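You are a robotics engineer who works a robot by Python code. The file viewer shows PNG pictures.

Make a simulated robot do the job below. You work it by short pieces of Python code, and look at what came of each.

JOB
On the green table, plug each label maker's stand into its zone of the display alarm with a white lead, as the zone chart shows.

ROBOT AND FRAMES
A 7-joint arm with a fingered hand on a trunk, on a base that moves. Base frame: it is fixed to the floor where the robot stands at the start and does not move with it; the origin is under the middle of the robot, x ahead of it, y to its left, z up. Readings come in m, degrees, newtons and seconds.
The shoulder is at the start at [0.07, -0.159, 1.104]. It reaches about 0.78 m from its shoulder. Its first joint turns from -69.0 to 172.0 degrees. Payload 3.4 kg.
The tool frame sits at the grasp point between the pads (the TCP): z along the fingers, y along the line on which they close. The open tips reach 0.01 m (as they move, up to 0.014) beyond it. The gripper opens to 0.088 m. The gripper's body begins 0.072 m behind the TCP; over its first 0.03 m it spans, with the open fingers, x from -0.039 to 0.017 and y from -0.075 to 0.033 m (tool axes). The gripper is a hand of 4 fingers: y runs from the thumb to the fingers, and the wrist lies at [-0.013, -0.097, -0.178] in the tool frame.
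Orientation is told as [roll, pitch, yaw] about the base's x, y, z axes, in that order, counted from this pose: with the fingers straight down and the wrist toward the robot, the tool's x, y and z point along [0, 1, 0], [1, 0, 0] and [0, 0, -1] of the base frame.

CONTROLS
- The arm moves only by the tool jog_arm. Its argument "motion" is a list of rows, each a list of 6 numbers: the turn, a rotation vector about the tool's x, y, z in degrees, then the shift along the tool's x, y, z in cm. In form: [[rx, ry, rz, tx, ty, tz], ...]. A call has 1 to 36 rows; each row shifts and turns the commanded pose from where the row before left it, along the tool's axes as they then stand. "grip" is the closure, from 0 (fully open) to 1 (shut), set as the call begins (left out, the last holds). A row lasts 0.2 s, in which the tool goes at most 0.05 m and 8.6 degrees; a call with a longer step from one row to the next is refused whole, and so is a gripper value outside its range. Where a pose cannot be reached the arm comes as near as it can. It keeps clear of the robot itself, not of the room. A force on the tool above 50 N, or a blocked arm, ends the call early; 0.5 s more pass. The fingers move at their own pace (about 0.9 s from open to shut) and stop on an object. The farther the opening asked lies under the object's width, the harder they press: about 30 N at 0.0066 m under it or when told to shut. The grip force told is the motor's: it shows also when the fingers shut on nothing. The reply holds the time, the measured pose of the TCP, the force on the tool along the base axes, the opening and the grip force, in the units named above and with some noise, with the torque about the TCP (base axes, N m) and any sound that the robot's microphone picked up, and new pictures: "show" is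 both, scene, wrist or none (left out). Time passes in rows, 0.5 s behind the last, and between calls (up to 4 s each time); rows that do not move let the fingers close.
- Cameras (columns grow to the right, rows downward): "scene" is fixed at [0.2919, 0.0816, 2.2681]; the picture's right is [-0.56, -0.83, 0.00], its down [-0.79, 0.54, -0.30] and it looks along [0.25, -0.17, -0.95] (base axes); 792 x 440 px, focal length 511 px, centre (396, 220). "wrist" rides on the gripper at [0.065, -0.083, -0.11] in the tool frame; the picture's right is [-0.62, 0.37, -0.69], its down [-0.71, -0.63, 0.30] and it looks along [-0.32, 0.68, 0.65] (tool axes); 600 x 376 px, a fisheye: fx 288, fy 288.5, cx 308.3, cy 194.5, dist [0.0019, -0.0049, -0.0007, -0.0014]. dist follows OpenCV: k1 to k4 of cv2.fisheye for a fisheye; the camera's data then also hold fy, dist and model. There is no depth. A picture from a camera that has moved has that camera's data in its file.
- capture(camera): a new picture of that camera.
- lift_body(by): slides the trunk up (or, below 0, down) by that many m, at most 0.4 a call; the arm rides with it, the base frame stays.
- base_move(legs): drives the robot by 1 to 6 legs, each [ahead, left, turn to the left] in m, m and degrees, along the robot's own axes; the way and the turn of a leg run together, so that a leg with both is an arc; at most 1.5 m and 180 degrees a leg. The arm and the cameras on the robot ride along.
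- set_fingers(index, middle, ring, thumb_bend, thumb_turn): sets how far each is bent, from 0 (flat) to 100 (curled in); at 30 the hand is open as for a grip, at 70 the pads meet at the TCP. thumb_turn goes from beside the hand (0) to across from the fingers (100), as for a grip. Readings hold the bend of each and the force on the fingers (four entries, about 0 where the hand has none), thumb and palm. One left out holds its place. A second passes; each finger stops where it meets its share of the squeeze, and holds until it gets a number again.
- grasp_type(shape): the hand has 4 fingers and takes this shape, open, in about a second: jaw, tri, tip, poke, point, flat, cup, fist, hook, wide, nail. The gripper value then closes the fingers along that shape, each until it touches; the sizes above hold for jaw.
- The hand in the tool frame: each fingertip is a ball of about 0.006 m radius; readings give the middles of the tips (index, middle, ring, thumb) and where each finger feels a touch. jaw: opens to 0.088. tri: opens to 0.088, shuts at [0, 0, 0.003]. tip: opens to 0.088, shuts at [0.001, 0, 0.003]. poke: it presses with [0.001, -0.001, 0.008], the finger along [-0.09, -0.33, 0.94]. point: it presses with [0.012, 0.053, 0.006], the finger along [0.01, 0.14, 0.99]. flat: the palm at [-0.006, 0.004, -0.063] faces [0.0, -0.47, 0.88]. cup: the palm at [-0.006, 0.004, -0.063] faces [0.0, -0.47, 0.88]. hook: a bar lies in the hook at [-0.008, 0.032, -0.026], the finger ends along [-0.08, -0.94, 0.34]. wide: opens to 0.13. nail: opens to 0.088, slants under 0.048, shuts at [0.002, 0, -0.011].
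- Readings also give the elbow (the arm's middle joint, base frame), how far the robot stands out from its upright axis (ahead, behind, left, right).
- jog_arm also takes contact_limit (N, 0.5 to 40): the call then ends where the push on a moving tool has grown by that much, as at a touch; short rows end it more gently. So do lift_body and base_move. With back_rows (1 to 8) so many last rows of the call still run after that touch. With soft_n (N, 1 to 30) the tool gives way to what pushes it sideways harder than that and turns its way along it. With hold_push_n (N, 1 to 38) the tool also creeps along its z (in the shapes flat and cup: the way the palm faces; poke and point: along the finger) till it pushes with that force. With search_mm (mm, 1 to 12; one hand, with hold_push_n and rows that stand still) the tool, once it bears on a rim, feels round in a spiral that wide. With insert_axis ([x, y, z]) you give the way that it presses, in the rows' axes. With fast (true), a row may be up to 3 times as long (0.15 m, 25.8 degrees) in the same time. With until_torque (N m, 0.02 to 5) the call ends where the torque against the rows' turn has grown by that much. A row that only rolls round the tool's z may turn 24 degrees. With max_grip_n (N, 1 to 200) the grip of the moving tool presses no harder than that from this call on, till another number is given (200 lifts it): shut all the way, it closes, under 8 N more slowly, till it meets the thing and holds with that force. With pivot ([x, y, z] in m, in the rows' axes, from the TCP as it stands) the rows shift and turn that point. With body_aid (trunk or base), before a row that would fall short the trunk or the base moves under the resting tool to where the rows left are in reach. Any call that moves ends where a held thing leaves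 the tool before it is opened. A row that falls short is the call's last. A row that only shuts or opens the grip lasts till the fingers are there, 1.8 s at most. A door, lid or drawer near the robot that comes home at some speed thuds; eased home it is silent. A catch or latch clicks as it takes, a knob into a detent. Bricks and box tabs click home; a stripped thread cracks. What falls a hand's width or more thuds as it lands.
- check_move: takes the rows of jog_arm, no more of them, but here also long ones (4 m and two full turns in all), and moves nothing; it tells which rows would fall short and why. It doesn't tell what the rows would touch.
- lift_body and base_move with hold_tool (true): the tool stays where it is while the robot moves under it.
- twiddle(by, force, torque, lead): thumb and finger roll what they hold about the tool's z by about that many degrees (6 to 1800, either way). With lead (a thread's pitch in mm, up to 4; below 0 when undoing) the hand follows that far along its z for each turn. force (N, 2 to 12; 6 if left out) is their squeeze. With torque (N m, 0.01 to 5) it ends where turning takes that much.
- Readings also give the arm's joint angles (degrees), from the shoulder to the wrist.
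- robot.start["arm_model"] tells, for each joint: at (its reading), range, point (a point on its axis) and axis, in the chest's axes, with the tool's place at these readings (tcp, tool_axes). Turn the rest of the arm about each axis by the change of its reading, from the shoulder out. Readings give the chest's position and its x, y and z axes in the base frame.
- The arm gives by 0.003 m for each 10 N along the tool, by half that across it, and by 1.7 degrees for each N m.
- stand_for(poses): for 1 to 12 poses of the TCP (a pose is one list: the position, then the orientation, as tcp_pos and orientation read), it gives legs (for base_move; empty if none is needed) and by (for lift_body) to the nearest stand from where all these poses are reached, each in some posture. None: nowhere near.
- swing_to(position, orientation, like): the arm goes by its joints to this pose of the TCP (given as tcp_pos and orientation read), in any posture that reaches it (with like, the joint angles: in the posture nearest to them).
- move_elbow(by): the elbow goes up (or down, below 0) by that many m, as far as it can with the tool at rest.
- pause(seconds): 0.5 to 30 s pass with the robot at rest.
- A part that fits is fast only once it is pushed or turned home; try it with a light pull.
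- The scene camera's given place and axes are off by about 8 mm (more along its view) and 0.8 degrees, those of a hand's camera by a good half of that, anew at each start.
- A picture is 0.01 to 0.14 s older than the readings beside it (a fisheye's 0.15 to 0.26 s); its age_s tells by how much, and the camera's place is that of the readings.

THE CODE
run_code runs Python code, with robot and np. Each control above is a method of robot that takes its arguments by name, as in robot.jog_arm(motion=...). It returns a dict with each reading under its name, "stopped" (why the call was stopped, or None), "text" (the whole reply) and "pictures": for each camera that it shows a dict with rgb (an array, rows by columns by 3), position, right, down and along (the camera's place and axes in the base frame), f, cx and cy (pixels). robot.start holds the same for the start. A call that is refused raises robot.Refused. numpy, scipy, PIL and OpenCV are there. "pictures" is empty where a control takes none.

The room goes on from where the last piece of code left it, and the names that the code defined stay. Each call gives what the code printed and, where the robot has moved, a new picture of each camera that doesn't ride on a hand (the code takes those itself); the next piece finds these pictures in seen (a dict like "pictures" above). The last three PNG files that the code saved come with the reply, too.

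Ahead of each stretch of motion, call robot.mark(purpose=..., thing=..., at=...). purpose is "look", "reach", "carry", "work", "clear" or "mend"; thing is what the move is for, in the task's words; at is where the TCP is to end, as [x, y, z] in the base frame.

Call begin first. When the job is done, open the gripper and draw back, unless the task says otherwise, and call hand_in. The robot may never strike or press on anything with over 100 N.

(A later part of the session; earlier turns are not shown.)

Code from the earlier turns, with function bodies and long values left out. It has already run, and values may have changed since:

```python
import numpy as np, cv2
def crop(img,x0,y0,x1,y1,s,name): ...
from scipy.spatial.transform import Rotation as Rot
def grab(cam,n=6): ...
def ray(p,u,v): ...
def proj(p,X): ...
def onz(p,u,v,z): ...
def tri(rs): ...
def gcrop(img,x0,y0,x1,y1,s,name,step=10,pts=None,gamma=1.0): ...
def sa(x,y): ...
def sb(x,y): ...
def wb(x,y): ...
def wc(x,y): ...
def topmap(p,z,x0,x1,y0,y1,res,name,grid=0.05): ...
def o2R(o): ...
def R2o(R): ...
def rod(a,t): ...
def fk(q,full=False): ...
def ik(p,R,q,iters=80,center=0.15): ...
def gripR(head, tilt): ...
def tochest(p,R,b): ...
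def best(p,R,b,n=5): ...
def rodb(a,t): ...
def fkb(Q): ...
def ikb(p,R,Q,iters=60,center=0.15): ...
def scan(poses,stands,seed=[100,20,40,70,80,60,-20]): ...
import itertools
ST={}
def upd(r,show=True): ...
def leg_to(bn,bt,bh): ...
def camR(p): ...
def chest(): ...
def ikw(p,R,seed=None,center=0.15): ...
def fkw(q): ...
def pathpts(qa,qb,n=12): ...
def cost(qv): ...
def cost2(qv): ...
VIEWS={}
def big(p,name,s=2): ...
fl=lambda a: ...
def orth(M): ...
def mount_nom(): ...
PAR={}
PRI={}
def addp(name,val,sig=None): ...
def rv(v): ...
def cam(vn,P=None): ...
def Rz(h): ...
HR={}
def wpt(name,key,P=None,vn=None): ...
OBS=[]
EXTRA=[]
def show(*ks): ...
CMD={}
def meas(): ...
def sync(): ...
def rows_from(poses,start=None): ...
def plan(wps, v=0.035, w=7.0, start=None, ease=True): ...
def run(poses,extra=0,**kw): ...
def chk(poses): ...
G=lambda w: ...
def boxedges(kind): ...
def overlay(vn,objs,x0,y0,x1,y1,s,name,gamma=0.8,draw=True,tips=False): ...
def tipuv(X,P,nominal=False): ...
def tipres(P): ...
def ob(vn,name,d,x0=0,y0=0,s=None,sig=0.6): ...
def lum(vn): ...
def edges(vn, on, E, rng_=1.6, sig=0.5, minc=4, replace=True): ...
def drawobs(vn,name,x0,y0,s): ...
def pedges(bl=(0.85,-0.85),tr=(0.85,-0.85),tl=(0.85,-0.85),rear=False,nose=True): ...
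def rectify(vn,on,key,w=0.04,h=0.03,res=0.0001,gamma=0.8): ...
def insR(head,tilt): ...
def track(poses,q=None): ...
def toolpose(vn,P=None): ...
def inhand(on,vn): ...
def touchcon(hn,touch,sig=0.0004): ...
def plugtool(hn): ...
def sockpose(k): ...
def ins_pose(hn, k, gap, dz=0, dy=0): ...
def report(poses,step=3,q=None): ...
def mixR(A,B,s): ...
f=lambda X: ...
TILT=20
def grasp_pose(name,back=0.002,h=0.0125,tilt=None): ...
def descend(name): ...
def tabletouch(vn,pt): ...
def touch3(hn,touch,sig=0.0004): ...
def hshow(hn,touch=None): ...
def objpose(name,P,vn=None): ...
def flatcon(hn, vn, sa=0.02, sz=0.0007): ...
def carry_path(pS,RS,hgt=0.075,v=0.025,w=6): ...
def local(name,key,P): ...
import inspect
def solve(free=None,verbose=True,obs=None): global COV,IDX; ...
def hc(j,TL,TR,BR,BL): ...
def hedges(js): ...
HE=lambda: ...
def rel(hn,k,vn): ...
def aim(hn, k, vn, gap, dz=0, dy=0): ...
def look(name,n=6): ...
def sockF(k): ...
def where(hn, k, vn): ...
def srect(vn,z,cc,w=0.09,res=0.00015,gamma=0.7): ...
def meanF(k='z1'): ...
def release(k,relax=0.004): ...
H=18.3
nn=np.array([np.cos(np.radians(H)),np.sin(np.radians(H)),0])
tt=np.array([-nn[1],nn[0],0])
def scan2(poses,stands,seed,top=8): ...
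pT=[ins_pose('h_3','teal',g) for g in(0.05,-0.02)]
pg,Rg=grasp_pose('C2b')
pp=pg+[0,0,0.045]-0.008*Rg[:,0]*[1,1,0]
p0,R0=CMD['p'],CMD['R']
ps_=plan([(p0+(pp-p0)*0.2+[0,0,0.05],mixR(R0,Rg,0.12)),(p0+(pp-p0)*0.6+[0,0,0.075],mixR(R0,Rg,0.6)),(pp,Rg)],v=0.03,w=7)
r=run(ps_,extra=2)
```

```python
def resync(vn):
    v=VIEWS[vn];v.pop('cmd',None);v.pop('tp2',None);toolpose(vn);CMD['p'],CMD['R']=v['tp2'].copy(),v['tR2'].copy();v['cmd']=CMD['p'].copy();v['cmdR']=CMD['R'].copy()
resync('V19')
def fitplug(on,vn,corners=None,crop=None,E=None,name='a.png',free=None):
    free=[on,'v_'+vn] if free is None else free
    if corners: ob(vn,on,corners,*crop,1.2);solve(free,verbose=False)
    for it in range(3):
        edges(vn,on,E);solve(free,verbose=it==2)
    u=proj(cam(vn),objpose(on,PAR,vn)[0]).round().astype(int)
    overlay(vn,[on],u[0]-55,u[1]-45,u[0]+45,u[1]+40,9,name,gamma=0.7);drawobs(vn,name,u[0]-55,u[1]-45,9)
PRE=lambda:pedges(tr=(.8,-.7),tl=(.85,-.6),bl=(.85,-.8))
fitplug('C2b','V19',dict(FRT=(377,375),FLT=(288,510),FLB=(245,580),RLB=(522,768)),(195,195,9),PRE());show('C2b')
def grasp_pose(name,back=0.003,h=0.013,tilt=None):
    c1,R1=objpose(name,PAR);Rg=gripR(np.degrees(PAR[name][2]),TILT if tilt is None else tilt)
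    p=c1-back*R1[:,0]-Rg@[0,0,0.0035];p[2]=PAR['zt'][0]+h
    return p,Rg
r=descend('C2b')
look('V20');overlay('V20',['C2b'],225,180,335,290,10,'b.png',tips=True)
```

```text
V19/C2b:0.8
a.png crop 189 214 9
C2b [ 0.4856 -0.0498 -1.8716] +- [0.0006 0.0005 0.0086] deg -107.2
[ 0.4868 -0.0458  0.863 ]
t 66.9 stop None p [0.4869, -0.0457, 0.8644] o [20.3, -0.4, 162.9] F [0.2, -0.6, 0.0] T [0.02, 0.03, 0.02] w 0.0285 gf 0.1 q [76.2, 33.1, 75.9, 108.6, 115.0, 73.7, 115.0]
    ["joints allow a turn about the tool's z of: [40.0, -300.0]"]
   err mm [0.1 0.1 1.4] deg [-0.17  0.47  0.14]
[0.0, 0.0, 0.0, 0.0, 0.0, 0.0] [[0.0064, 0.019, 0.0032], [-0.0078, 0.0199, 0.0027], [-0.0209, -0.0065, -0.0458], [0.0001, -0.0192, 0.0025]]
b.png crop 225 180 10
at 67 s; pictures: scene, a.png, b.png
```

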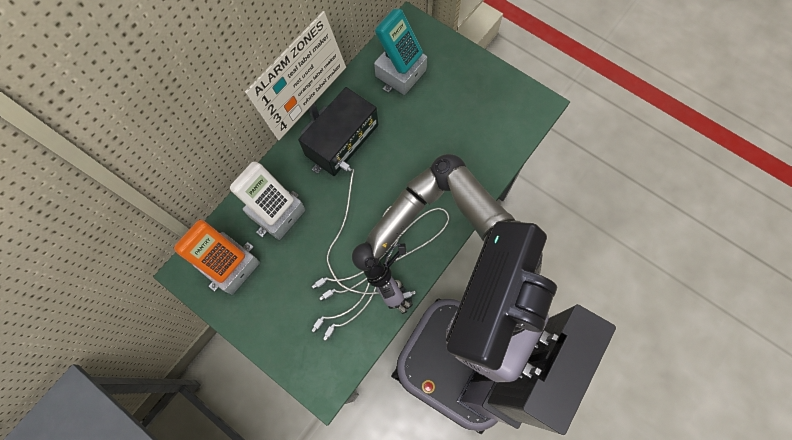

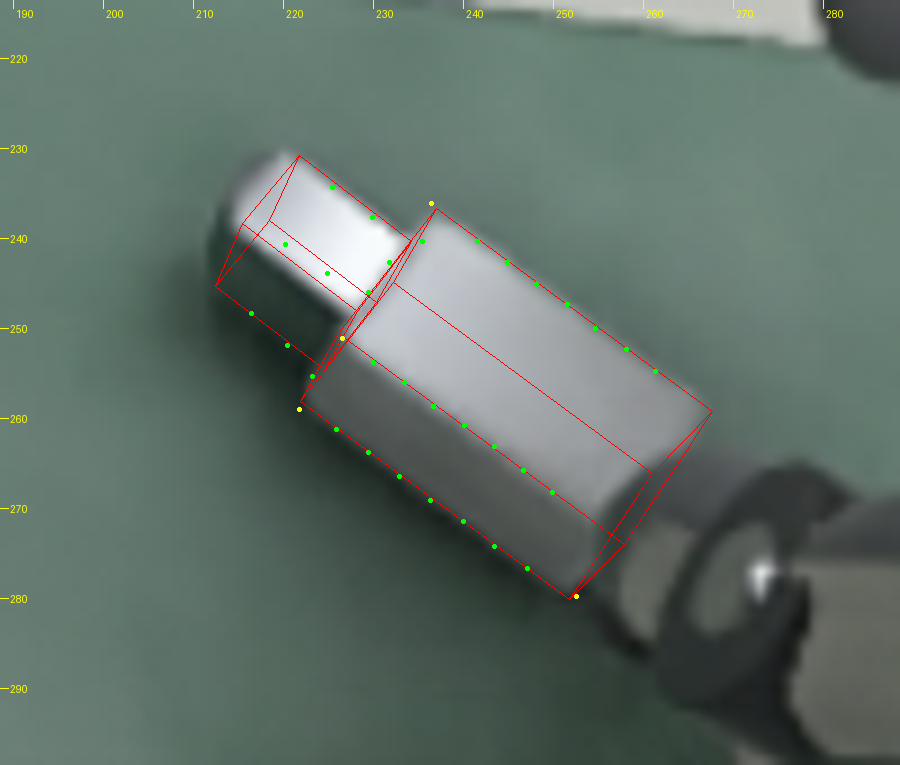

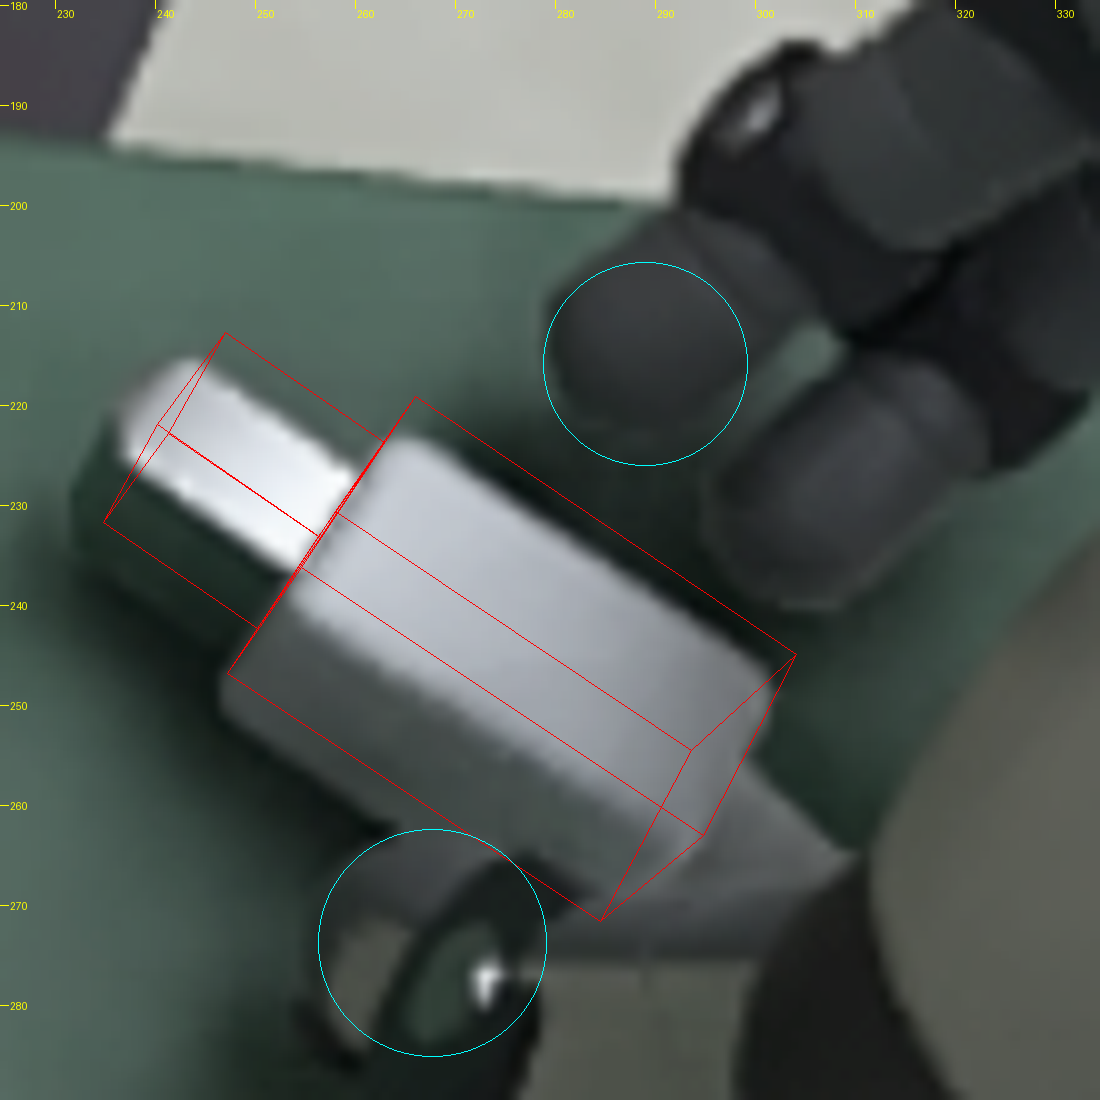

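```python
def loosen(vn,s=.0012): PRI['v_'+vn]=(np.zeros(6),np.array([s]*3+[.003]*3))
loosen('V19');loosen('V20')
AT=lambda:pedges(tr=(.8,-.8),tl=(.85,-.2),bl=(.85,.3),rear=.3)
fitplug('C2b','V20',dict(FRT=(398,423),FLT=(290,605),FLB=(213,700),RRT=(785,680)),(225,180,10),AT(),free=['C2b','v_V19','v_V20'])
p,R=inhand('C2b','V20');off=R.T@([0,0,0.0035]-p);print(p,'pinch in plug',off,np.degrees(Rot.from_matrix(gripR(0,20)@R).as_rotvec()),PAR['v_V19'],PAR['v_V20'])
def grip_plug(hn,on,vn,vn2,dz,dy=0):
    p,R=inhand(on,vn)
    r=run([(CMD['p']+[0,0,dz]+dy*CMD['R'][:,1],CMD['R'])],extra=5,grip=1.0,max_grip_n=20)
    print(r['finger forces'],r['fingertips']);look(vn2)
    HR[hn]=gripR(0,TILT).T.copy();addp(hn,np.r_[p[0],0,0.0045,0,0,0],[.005]*3+[.1]*3)
    overlay(vn2,[hn],225,180,335,290,10,'b.png',tips=True)
grip_plug('h_4','C2b','V20','V21',-0.0015,-0.001)
```

```text
V19/C2b:0.8 V20/C2b:0.8
a.png crop 219 204 9
[ 0.002  -0.0021  0.0075] pinch in plug [-0.0033 -0.0021  0.0031] [0.4301 0.2822 0.3862] [ 0.0008 -0.0004 -0.0001  0.0004  0.0001  0.0011] [-0.001   0.0002  0.0001 -0.0001  0.0021 -0.001 ]
t 68.6 stop None p [0.4882, -0.0458, 0.8633] o [20.3, -0.4, 162.9] F [0.4, 0.6, 1.7] T [-0.05, 0.02, 0.02] w 0.0089 gf 14.1 q [76.1, 33.1, 75.9, 108.4, 114.9, 73.8, 114.7]
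    ['mean force: [-0.44, 0.14, 1.46]', 'touch: [[0.0067, 0.0062, 0.0034], [-0.0078, 0.005, 0.0027], -, [-0.0007, -0.0089, 0.0013]]', "joints allow a turn about the tool's z of: [40.0, -300.0]"]
   err mm [0.4 0.3 1.8] deg [-0.17  0.47  0.14]
[6.9, 6.3, 0.0, 0.0, 12.9, 0.0] [[0.007, 0.0085, 0.0032], [-0.0069, 0.0087, 0.0032], [-0.021, -0.006, -0.0512], [-0.0001, -0.0118, 0.0026]]
b.png crop 225 180 10
at 69 s; pictures: scene, a.png, b.png
```

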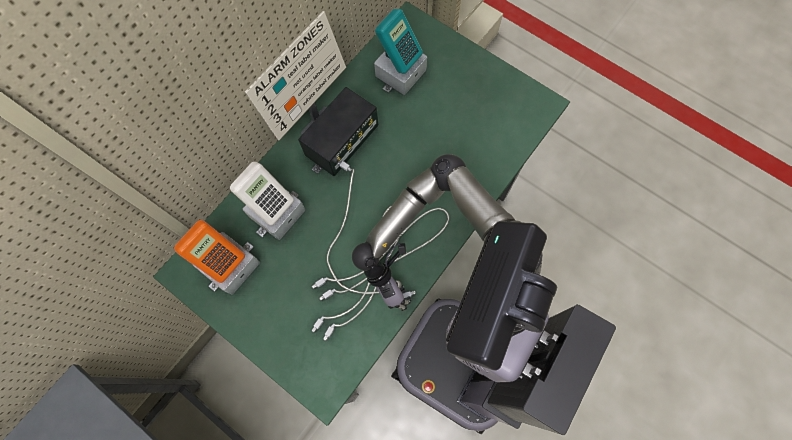

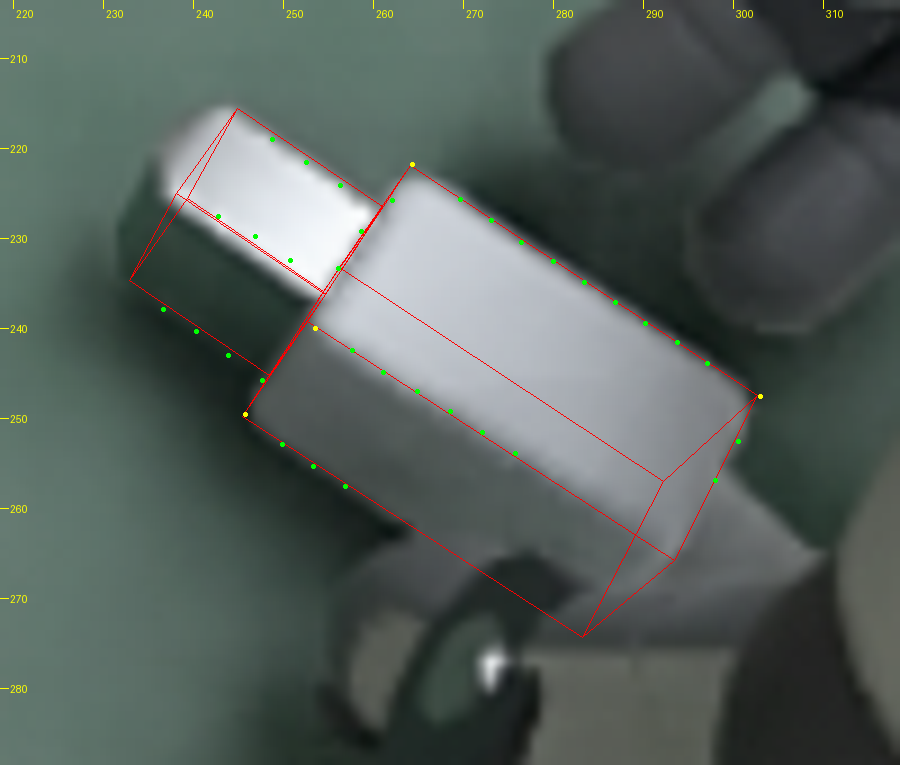

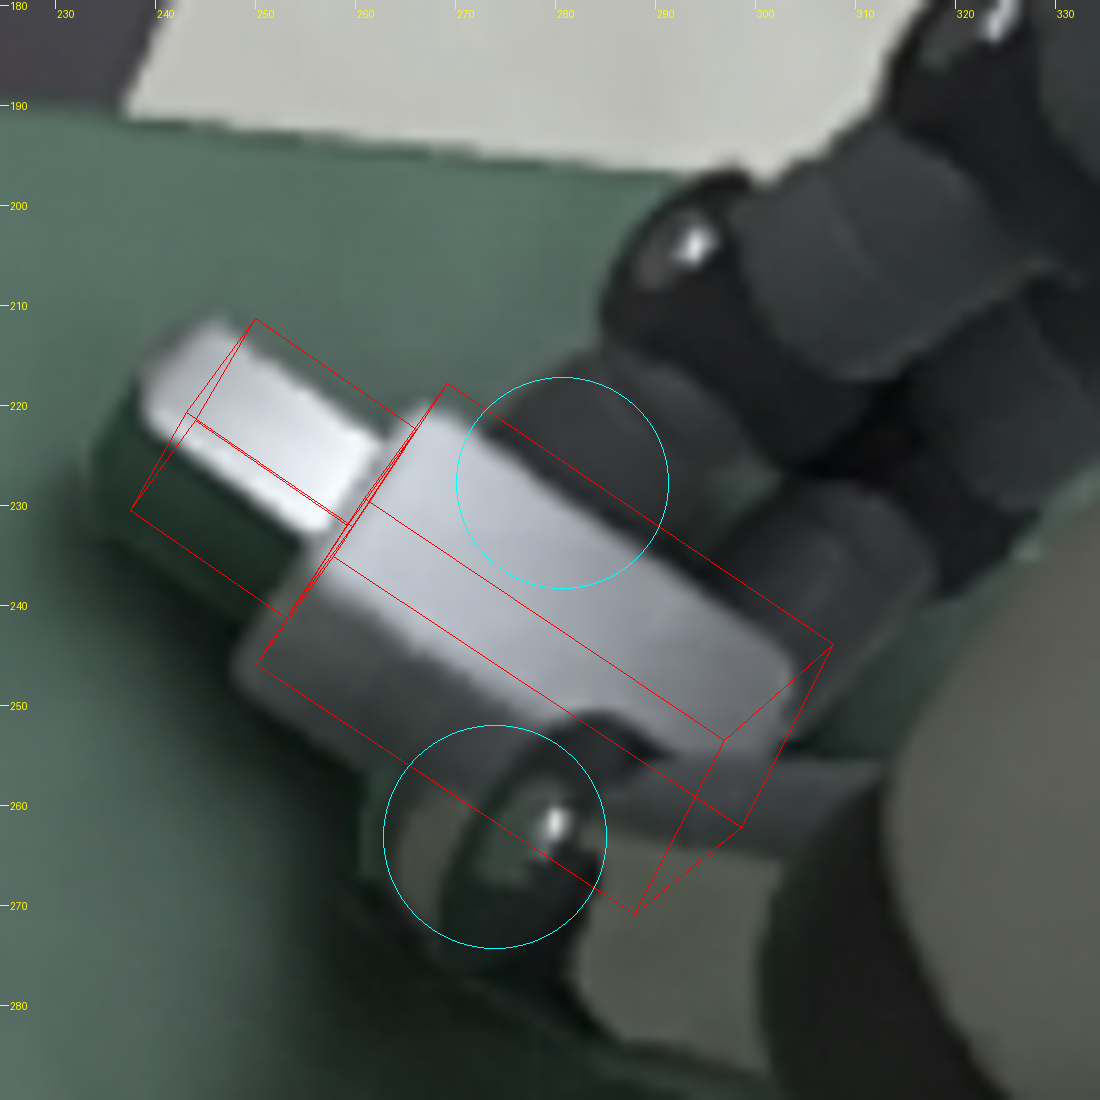

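```python
touch3('h_4',ST['touch']);loosen('V21');flatcon('h_4','V21',sz=0.001)
HE2=lambda:pedges(tr=(.8,-.8),tl=(.85,.3),bl=(.85,.5),rear=-0.3)
fitplug('h_4','V21',dict(FRT=(428,395),FLT=(312,578),FLB=(225,680),RRT=(805,660)),(225,180,10),HE2(),free=['h_4']);hshow('h_4')
B2=(0.215,-0.60,18.3)
def basemap(B):
    # world pose -> where it must be now, so that it rides to that pose with the base
    x,y,h=ST['robot x, y, heading'];bp=nn*B[0]+tt*B[1];Rd=Rz(np.radians(h-B[2]))
    return lambda p,R:(np.array([x,y,0])+Rd@(p-bp),Rd@R)
pS,RS=ins_pose('h_4','teal',0.10,0.06,0.02)
bm=basemap(B2);p1,R1=bm(pS,RS)
p0,R0=CMD['p'],CMD['R']
ps_=plan([(p0+[0.003,0,0.03],R0),(p0+(p1-p0)*0.4+[0,0,0.075],mixR(R0,R1,0.45)),(p1,R1)],v=0.025,w=6.5)
report(ps_)
rest=plan([bm(*ins_pose('h_4','teal',0.05,0.015)),bm(*ins_pose('h_4','teal',-0.02))],start=ps_[-1])
report(rest,q=track(ps_)[-1][0]);chk(ps_+rest);print(leg_to(*B2))
```

```text
V21/h_4:0.6 th_4:0.7 fh_4:0.9
a.png crop 221 202 9
h_4 pos [ 0.0026 -0.0016  0.0056] rot (roll,pitch,yaw) [ 2.7  0.7 -1.7] contacts in plug [array([ 3.3, -7.5,  3.9]), array([-10.5,  -6.9,  -0.6]), array([-4.8,  7.3,  2.6])]
0 [ 0.4884 -0.0461  0.8711] n0.449 t-0.197 hand zmin 0.062 nmax 0.571 [ 77.  34.  76. 110. 115.  74. 115.] 0.0 elb [ 0.64 -0.28  1.12]
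3 [ 0.5008 -0.0469  0.9155] n0.461 t-0.202 hand zmin 0.104 nmax 0.559 [ 86.  36.  77. 118. 115.  75. 112.] 0.0 elb [ 0.65 -0.29  1.16]
6 [ 0.529  -0.051   0.9467] n0.486 t-0.215 hand zmin 0.128 nmax 0.547 [ 94.  41.  77. 125. 111.  76. 102.] 0.0 elb [ 0.65 -0.31  1.19]
9 [ 0.5648 -0.0567  0.9663] n0.518 t-0.231 hand zmin 0.137 nmax 0.550 [100.  48.  76. 131. 105.  75.  86.] 0.0 elb [ 0.64 -0.35  1.21]
12 [ 0.5999 -0.062   0.9717] n0.550 t-0.247 hand zmin 0.131 nmax 0.573 [103.  58.  74. 135.  96.  70.  68.] 0.0 elb [ 0.62 -0.39  1.21]
15 [ 0.6347 -0.067   0.9712] n0.582 t-0.263 hand zmin 0.117 nmax 0.601 [102.  69.  71. 136.  88.  62.  45.] 0.0 elb [ 0.59 -0.44  1.2 ]
18 [ 0.6716 -0.0722  0.9686] n0.615 t-0.279 hand zmin 0.103 nmax 0.634 [ 99.  77.  69. 132.  88.  50.  16.] 0.0 elb [ 0.56 -0.47  1.19]
21 [ 0.7107 -0.0777  0.9622] n0.650 t-0.297 hand zmin 0.086 nmax 0.673 [ 95.  80.  68. 122. 103.  38. -23.] 0.0 elb [ 0.55 -0.47  1.18]
24 [ 0.7483 -0.083   0.9513] n0.684 t-0.314 hand zmin 0.069 nmax 0.715 [ 83.  76.  75. 106. 132.  36. -70.] 0.0 elb [ 0.56 -0.46  1.16]
25 [ 0.7532 -0.0837  0.9495] n0.689 t-0.316 hand zmin 0.066 nmax 0.720 [ 80.  76.  78. 103. 135.  37. -76.] 0.0 elb [ 0.56 -0.46  1.16]
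0 [ 0.76   -0.0836  0.9415] n0.695 t-0.318 hand zmin 0.058 nmax 0.727 [ 77.  74.  80. 101. 135.  37. -77.] 0.0 elb [ 0.57 -0.46  1.16]
3 [ 0.819  -0.079   0.9001] n0.753 t-0.332 hand zmin 0.017 nmax 0.784 [ 65.  62.  92.  79. 139.  45. -87.] 0.0 elb [ 0.6  -0.41  1.12]
6 [ 0.8707 -0.0523  0.8895] n0.810 t-0.323 hand zmin 0.006 nmax 0.842 [ 61.  47. 103.  56. 134.  55. -89.] 0.0 elb [ 0.62 -0.35  1.09]
6 [ 0.8707 -0.0523  0.8895] n0.810 t-0.323 hand zmin 0.006 nmax 0.842 [ 61.  47. 103.  56. 134.  55. -89.] 0.0 elb [ 0.62 -0.35  1.09]
33 every row is in reach
fingertips at the last pose, as now bent (base frame): [[0.878, -0.047, 0.88], [0.864, -0.049, 0.88], [0.853, -0.103, 0.896], [0.87, -0.049, 0.901]]
[0.010346324023470885, -0.38556960159969883, -5.899999999999999]
at 69 s; pictures: scene, a.png
```

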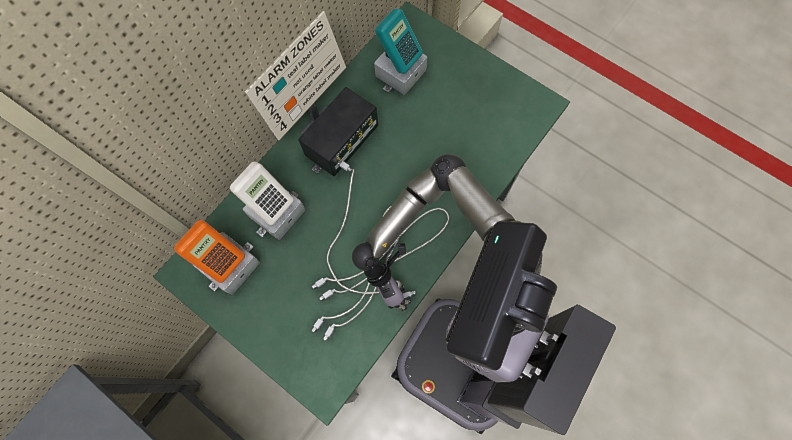

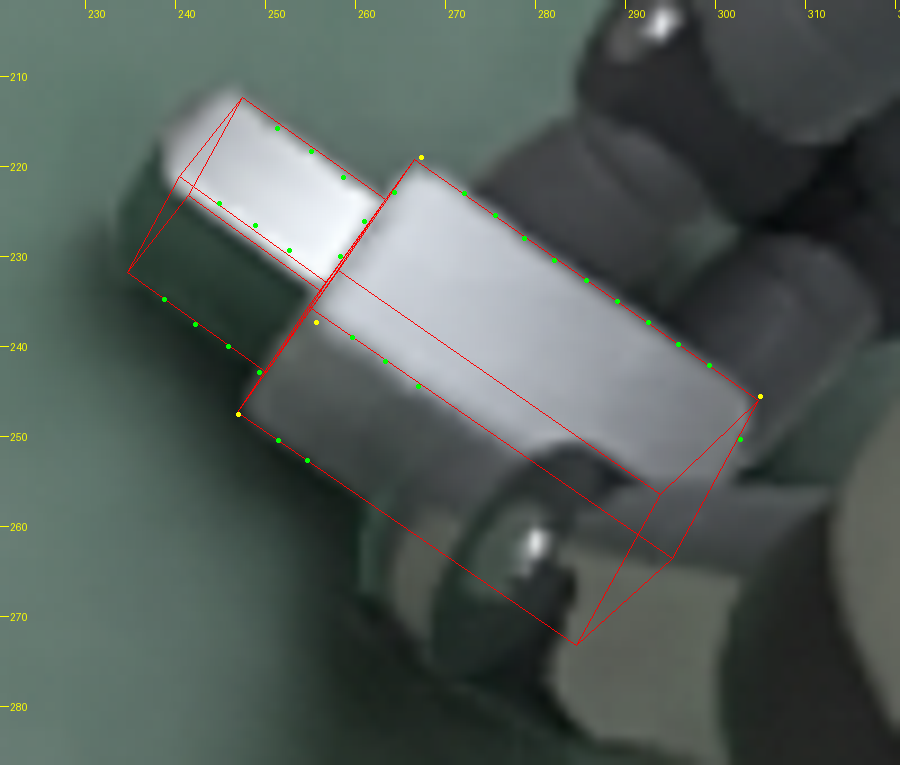

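```python
robot.mark(purpose='carry',thing='second plug of the zone 1 lead to the teal stand',at=fl(ins_pose('h_4','teal',-0.009)[0]))
r=run(ps_);print(r['finger forces'])
def drive(B,**kw):
    x,y,h=ST['robot x, y, heading']
    r=upd(robot.base_move(legs=[leg_to(*B)],**kw));x2,y2,h2=r['robot x, y, heading'];print('base',r['robot x, y, heading'],np.array([x2,y2,0])@nn,np.array([x2,y2,0])@tt)
    Rd=Rz(np.radians(h2-h));p=np.array([x2,y2,0])+Rd@(CMD['p']-[x,y,0]);print('   pred-meas',1000*(p-meas()[0]));sync();return r
if r['stopped'] is None:
    r=drive(B2);print(r['finger forces'])
    big(look('V22'),'a.png');resync('V22')
    overlay('V22',['h_4','teal'],50,50,330,300,4,'b.png')
```

```text
t 74.5 stop None p [0.7538, -0.0826, 0.9486] o [48.7, 86.9, -37.6] F [0.1, 0.2, 0.4] T [-0.01, -0.01, -0.02] w 0.0077 gf 14.4 q [73.4, 75.2, 85.2, 103.2, 131.2, 38.1, -72.8]
    ['touch: [[0.0074, 0.0046, 0.0033], [-0.0068, 0.005, 0.0034], -, [0.0007, -0.0096, 0.0026]]', "joints allow a turn about the tool's z of: [150.0, -40.0]"]
   err mm [ 0.6  1.1 -0.9] deg [-0.13  0.15 -0.01]
[6.5, 5.9, 0.0, 0.1, 12.3, 0.0]
t 77.2 stop None p [0.9079, -0.4909, 0.9495] o [48.9, 87.0, -43.2] F [-0.2, 0.5, -0.7] T [0.03, 0.02, 0.01] w 0.0077 gf 14.1 q [73.4, 75.3, 85.2, 103.2, 131.2, 38.2, -72.8]
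    ['touch: [[0.008, 0.0054, 0.0025], [-0.0072, 0.0044, 0.0036], -, [0.0011, -0.0085, 0.0025]]']
base [0.3874, -0.5013, 18.3] 0.21040301186201352 -0.597587669383659
   pred-meas [-6.7497 -0.1354  0.0364]
[6.6, 5.9, 0.1, 0.0, 12.3, 0.0]
b.png crop 50 50 4
at 77 s; pictures: scene, a.png, b.png
```

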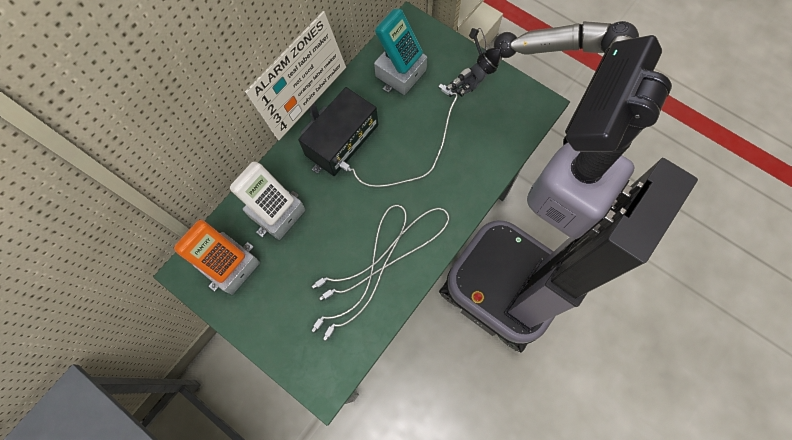

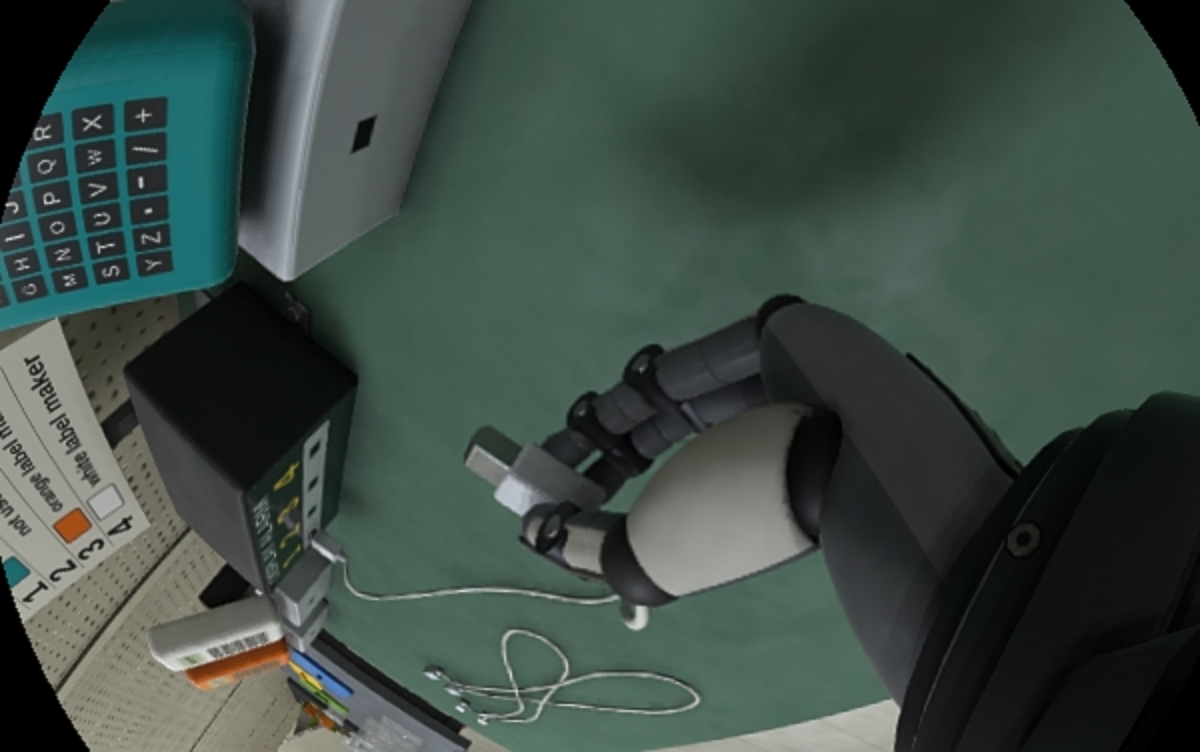

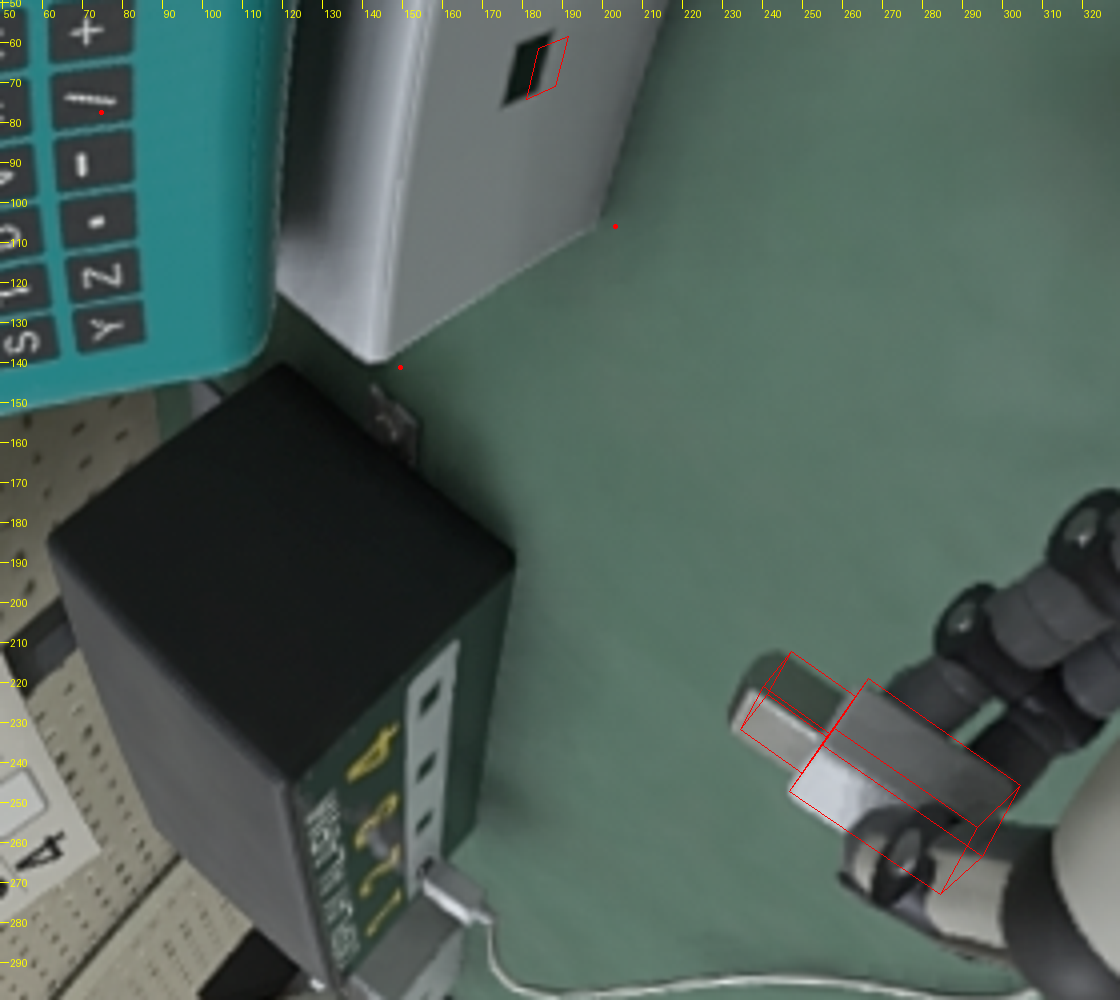

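```python
loosen('V18',.005);loosen('V15',.005)
VIEWS['V18'].pop('cmd',None);VIEWS['V18'].pop('tp2',None)
PAR['v_V18']=PAR['v_V14'].copy();PAR['v_V15']=PAR['v_V14'].copy()
overlay('V18',['al'],190,0,350,250,4,'a.png',gamma=0.6)
overlay('V15',['al'],220,0,410,260,4,'b.png',gamma=0.6)
overlay('V22',['teal'],130,0,250,150,7,'c.png',gamma=0.7,draw=False)
```

```text
a.png crop 190 0 4
b.png crop 220 0 4
c.png crop 130 0 7
at 77 s; pictures: a.png, b.png, c.png
```

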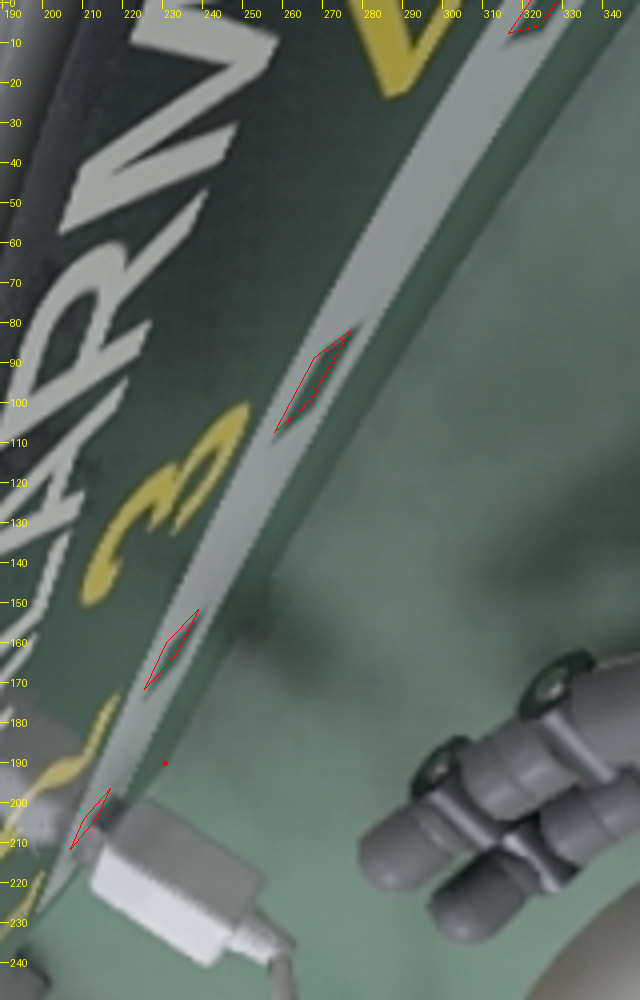

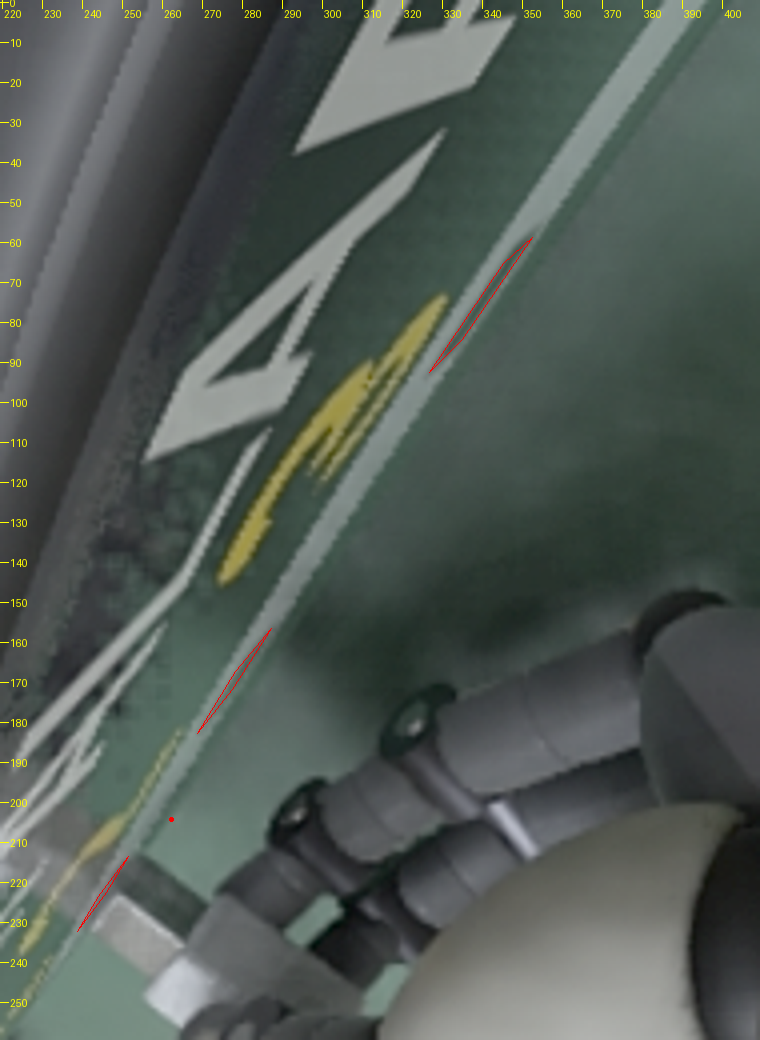

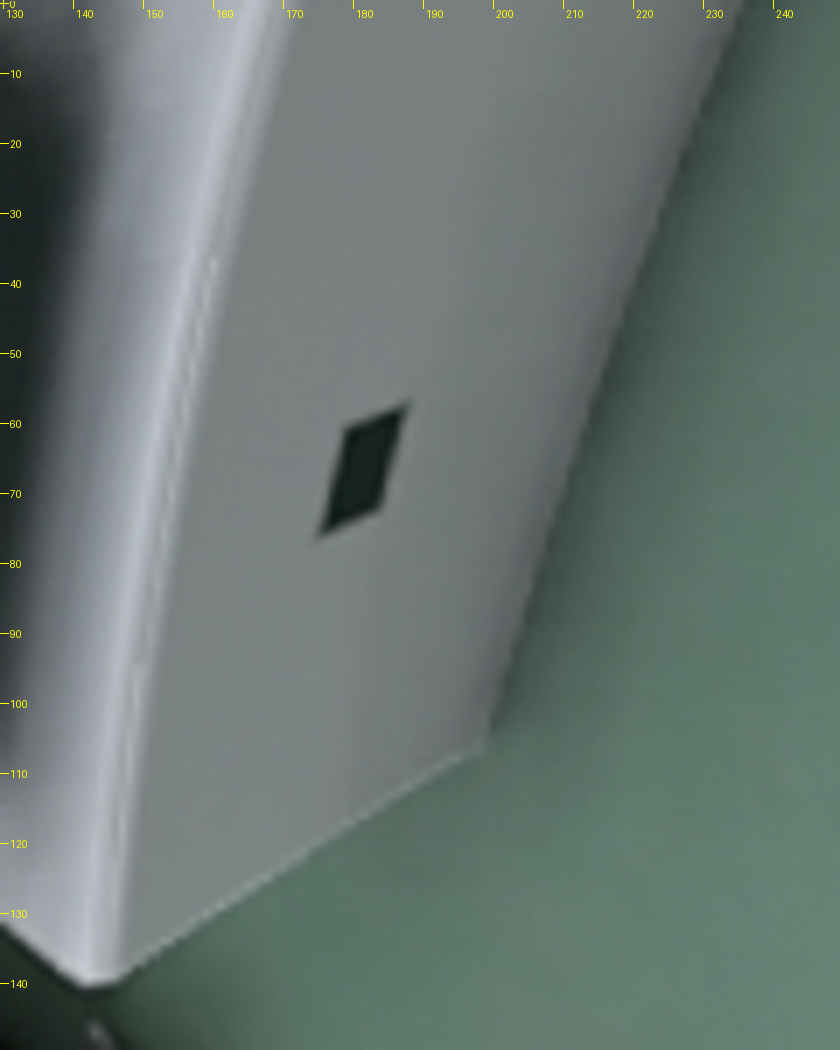

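```python
addp('sface',[0.058,0.040],[.003,.003])
_loc2=local
def local(name,key,P):
    if not isinstance(key,str) and key[0]=='e':
        return np.array([0,key[1]*P['sface'][0],P['stand'][3]-P['sface'][1]*key[2]])
    return _loc2(name,key,P)
src=inspect.getsource(solve) if False else None
_solve=solve
def link(a,b,s=0.0007,sr=0.002):
    EXTRA[:]=[e for e in EXTRA if e[0]!='l'+a+b]+[('l'+a+b,lambda P:(P['v_'+a]-P['v_'+b])/np.array([s]*3+[sr]*3),['v_'+a,'v_'+b])]
def solve(free=None,verbose=True,obs=None,iters=5):
    obs=OBS if obs is None else obs
    names=[k for k in PAR if k!='lift'] if free is None else free
    grp={}
    for o in obs: grp.setdefault((o['v'],o['o']),[]).append(o)
    def dep(vn,on): return {'scene' if vn[0]=='S' else 'mount','v_'+vn,on,'zt'}|({'plug'} if on[0] in 'ABCh' else {'alarm','hole'} if on=='al' else {'stand','hole','sface'})
    def gres(P,vn,on,os_):
        cm=cam(vn,P);p,R=objpose(on,P,vn)
        uv=np.atleast_2d(proj(cm,p+np.array([local(on,o['k'],P) for o in os_])@R.T))
        out=[]
        for o,u in zip(os_,uv):
            e=(u-o['uv'])/o['sig'];out+= [e@o['n']] if 'n' in o else list(e)
        return np.array(out)
    idx={};n=0
    for k in names: idx[k]=n;n+=len(PAR[k])
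    for it in range(iters):
        A=np.zeros((n,n));b=np.zeros(n);tot={}
        for k in names:
            i=idx[k];m,s=PRI[k];sl=slice(i,i+len(m));A[sl,sl]+=np.diag(1/s**2);b[sl]-=(PAR[k]-m)/s**2
        jobs=[(g,(lambda P,g=g,os_=os_:gres(P,g[0],g[1],os_)),dep(*g)) for g,os_ in grp.items()]+[(e[0],e[1],set(e[2])) for e in EXTRA]
        for g,f,dp in jobs:
            ks=[k for k in dp if k in idx]
            if not ks: continue
            r0=f(PAR);J=[];ii=[];tot[g]=r0
            for k in ks:
                for j in range(len(PAR[k])):
                    P=dict(PAR);P[k]=PAR[k].copy();P[k][j]+=1e-6;J.append((f(P)-r0)/1e-6);ii.append(idx[k]+j)
            J=np.array(J).T;w=1/np.sqrt(1+(r0/2)**2) if it>1 else np.ones(len(r0))
            A[np.ix_(ii,ii)]+=J.T@(J*w[:,None]);b[ii]-=J.T@(w*r0)
        dx=np.linalg.solve(A,b)
        for k in names: PAR[k]=PAR[k]+dx[idx[k]:idx[k]+len(PAR[k])]
    global COV,IDX;COV=np.linalg.inv(A);IDX=idx
    if verbose:
        it_=list(tot.items());print(' '.join('%s:%.1f'%('/'.join(g) if isinstance(g,tuple) else g,np.sqrt(np.mean(r**2))) for g,r in it_ if len(it_)<14 or np.sqrt(np.mean(r**2))>0.85))
loosen('V22',.005)
ob('V22','teal',{**hc(0,(315,543),(345,428),(412,397),(381,510)),('e',1,1):(488,745)},130,0,7,1.0)
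ob('V22','al',{'z4':(430,702),'z3':(427,767),'z2':(424,823),('p',0,-1,1):(410,684),('p',0,-1,-1):(459,640)},50,50,4,0.7)
SE=lambda a=.85,b=-.6:hedges([0])+[(('e',a,1),('e',b,1),0),(('e',1,.8),('e',1,-.4),0)]
solve(['v_V22','teal'],verbose=False)
addp('h_5',PAR['h_4'],[.0006]*3+[.02]*3);HR['h_5']=HR['h_4'];touch3('h_5',ST['touch'],0.0006)
HE=lambda:[(('b',.8,-1,1),('b',-.8,-1,1),0),(('b',1,-.8,1),('b',1,-.1,1),0),(('b',1,1,.3),('b',1,1,-.8),0),(('b',.85,1,-1),('b',.5,1,-1),0),(('b',-1,-.7,1),('b',-1,-.3,1),0),(('n',.15,-1,1),('n',.85,-1,1),0),(('n',.15,1,1),('n',.85,1,1),'ridge'),(('n',.15,1,-1),('n',.85,1,-1),0)]
for it in range(3):
    edges('V22','teal',SE(),sig=0.5);edges('V22','h_5',HE());solve(['v_V22','teal','sface','h_5'],verbose=it==2)
show('v_V22','teal','sface');hshow('h_5');rel('h_5','teal','V22')
ps_=plan([aim('h_5','teal','V22',0.045,0.012)],v=0.02);chk(ps_)
r=run(ps_,extra=2);print(r['finger forces'])
look('V23');loosen('V23',.005);PAR['v_V23']=PAR['v_V22'].copy();link('V22','V23',.001)
overlay('V23',['h_5','teal'],130,40,330,290,5,'a.png',gamma=0.7)
```

```text
W1/teal:0.5 W1/white:0.4 W0/teal:0.5 S0/teal:0.3 S0/white:0.4 S0/orange:0.7 V22/teal:0.2 V22/al:1.0 V22/h_5:1.2 th_5:0.9
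v_V22 [-0.0005  0.0023 -0.0064 -0.0032 -0.0011  0.0013] +- [0.0006 0.001  0.0011 0.0025 0.0028 0.0023] 
teal [ 1.0346 -0.4653  0.3196] +- [0.0005 0.0004 0.0042] deg 18.3
sface [0.0563 0.0392] +- [0.0005 0.0005] 
h_5 pos [ 0.0029 -0.0021  0.0058] rot (roll,pitch,yaw) [ 1.6  1.8 -0.7] contacts in plug [array([ 3.6, -7.4,  5.2]), array([-10.1,  -6.7,  -1.5]), array([-3. ,  6.4,  2.3])]
tip in socket frame mm [-97.74  23.92  55.58] rot [-1.3 -0.7  1.6]
6 every row is in reach
fingertips at the last pose, as now bent (base frame): [[0.973, -0.493, 0.899], [0.958, -0.492, 0.897], [0.94, -0.548, 0.91], [0.965, -0.493, 0.92]]
t 78.9 stop None p [0.964, -0.4952, 0.9067] o [45.1, 88.1, -48.3] F [-0.1, 0.4, -0.3] T [-0.01, 0.0, 0.01] w 0.0077 gf 13.8 q [67.6, 64.3, 87.6, 82.6, 141.0, 42.3, -85.4]
    ['mean force: [0.09, -0.22, -0.22]', 'touch: [[0.0082, 0.0052, 0.0031], [-0.0068, 0.0054, 0.0032], -, [0.0011, -0.0087, 0.0017]]', "joints allow a turn about the tool's z of: [60.0, -60.0]"]
   err mm [-0.6  0.3 -0.7] deg [-0.32 -0.16  0.16]
[6.6, 5.9, 0.0, 0.0, 12.4, 0.0]
a.png crop 130 40 5
at 79 s; pictures: scene, a.png
```

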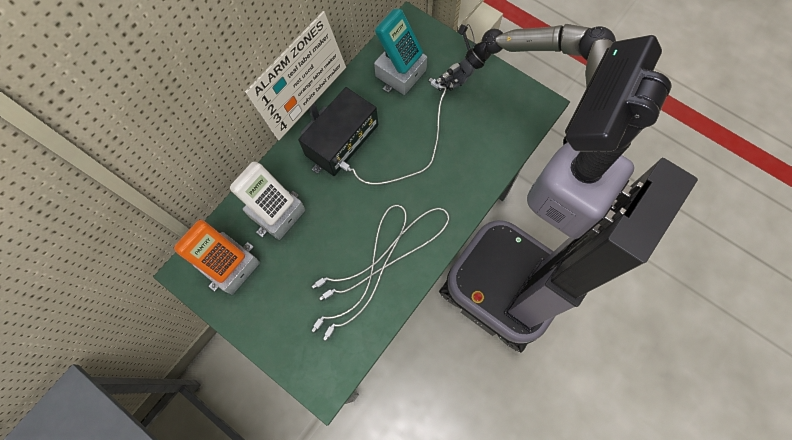

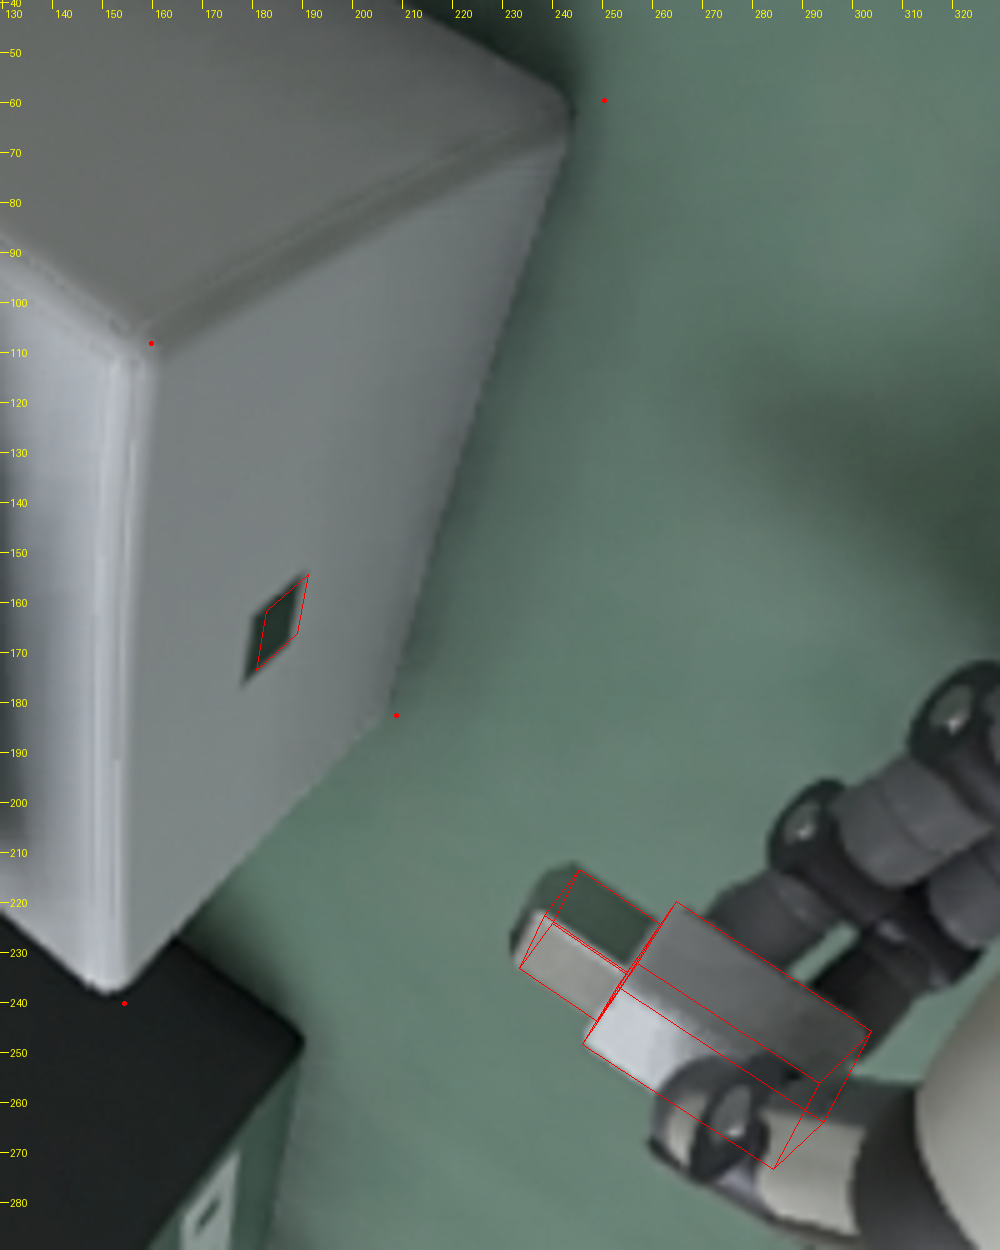

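```python
ob('V23','teal',hc(0,(243,688),(254,617),(308,568),(295,637)),130,40,5,1.0)
solve(['v_V23'],verbose=False)
for it in range(3):
    edges('V23','teal',SE(.85,-.85),sig=0.5);edges('V23','h_5',HE());solve(['v_V22','v_V23','teal','sface','h_5'],verbose=it==2)
show('v_V22','v_V23','teal','sface');hshow('h_5');rel('h_5','teal','V22');rel('h_5','teal','V23')
ps_=plan([aim('h_5','teal','V23',0.028,0.001),aim('h_5','teal','V23',0.012,-0.0005)],v=0.006,ease=False);chk(ps_)
r=run(ps_,extra=2,contact_limit=3);print(r['finger forces'])
look('V24');loosen('V24',.005);PAR['v_V24']=PAR['v_V23'].copy();link('V23','V24',.001)
overlay('V24',['h_5','teal'],170,110,320,290,6,'a.png',gamma=0.7)
```

```text
W1/teal:0.5 W1/white:0.4 W0/teal:0.5 S0/teal:0.3 S0/white:0.4 S0/orange:0.7 V22/teal:0.3 V22/al:1.0 V22/h_5:1.2 V23/teal:0.4 V23/h_5:1.0 th_5:1.0 lV22V23:0.8
v_V22 [-0.0004  0.0022 -0.0065 -0.0022 -0.0012  0.0016] +- [0.0005 0.0009 0.0008 0.0019 0.0021 0.0018] 
v_V23 [-0.0011  0.0005 -0.0068 -0.0016 -0.0001  0.0012] +- [0.0004 0.0012 0.0008 0.0021 0.0021 0.002 ] 
teal [ 1.0345 -0.4653  0.3196] +- [0.0004 0.0004 0.0028] deg 18.3
sface [0.056 0.039] +- [0.0005 0.0004] 
h_5 pos [ 0.0031 -0.0022  0.0058] rot (roll,pitch,yaw) [ 0.7  1.9 -0.6] contacts in plug [array([ 3.8, -7.3,  4.5]), array([-10.1,  -7.7,  -1.1]), array([-3.4,  6.5,  3. ])]
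tip in socket frame mm [-97.43  23.76  55.57] rot [-2.1 -0.8  1.7]
tip in socket frame mm [-46.26  -0.67  11.08] rot [-1.1 -0.2  0.2]
7 every row is in reach
fingertips at the last pose, as now bent (base frame): [[1.005, -0.481, 0.887], [0.99, -0.48, 0.886], [0.972, -0.537, 0.898], [0.998, -0.481, 0.908]]
t 81.0 stop None p [0.9972, -0.4849, 0.8942] o [61.0, 89.1, -32.9] F [0.1, 0.1, -0.7] T [0.04, -0.01, -0.01] w 0.0077 gf 14.4 q [66.3, 56.3, 89.4, 69.9, 144.2, 46.4, -88.9]
    ['mean force: [0.04, 0.26, -0.01]', 'touch: [[0.008, 0.0049, 0.0032], [-0.0075, 0.0049, 0.0034], -, [0.0016, -0.0091, 0.002]]', "joints allow a turn about the tool's z of: [40.0, -70.0]"]
   err mm [ 0.4 -0.9 -1.6] deg [-0.42 -0.17 -0.11]
[6.4, 6.1, 0.0, 0.0, 12.4, 0.0]
a.png crop 170 110 6
at 81 s; pictures: scene, a.png
```

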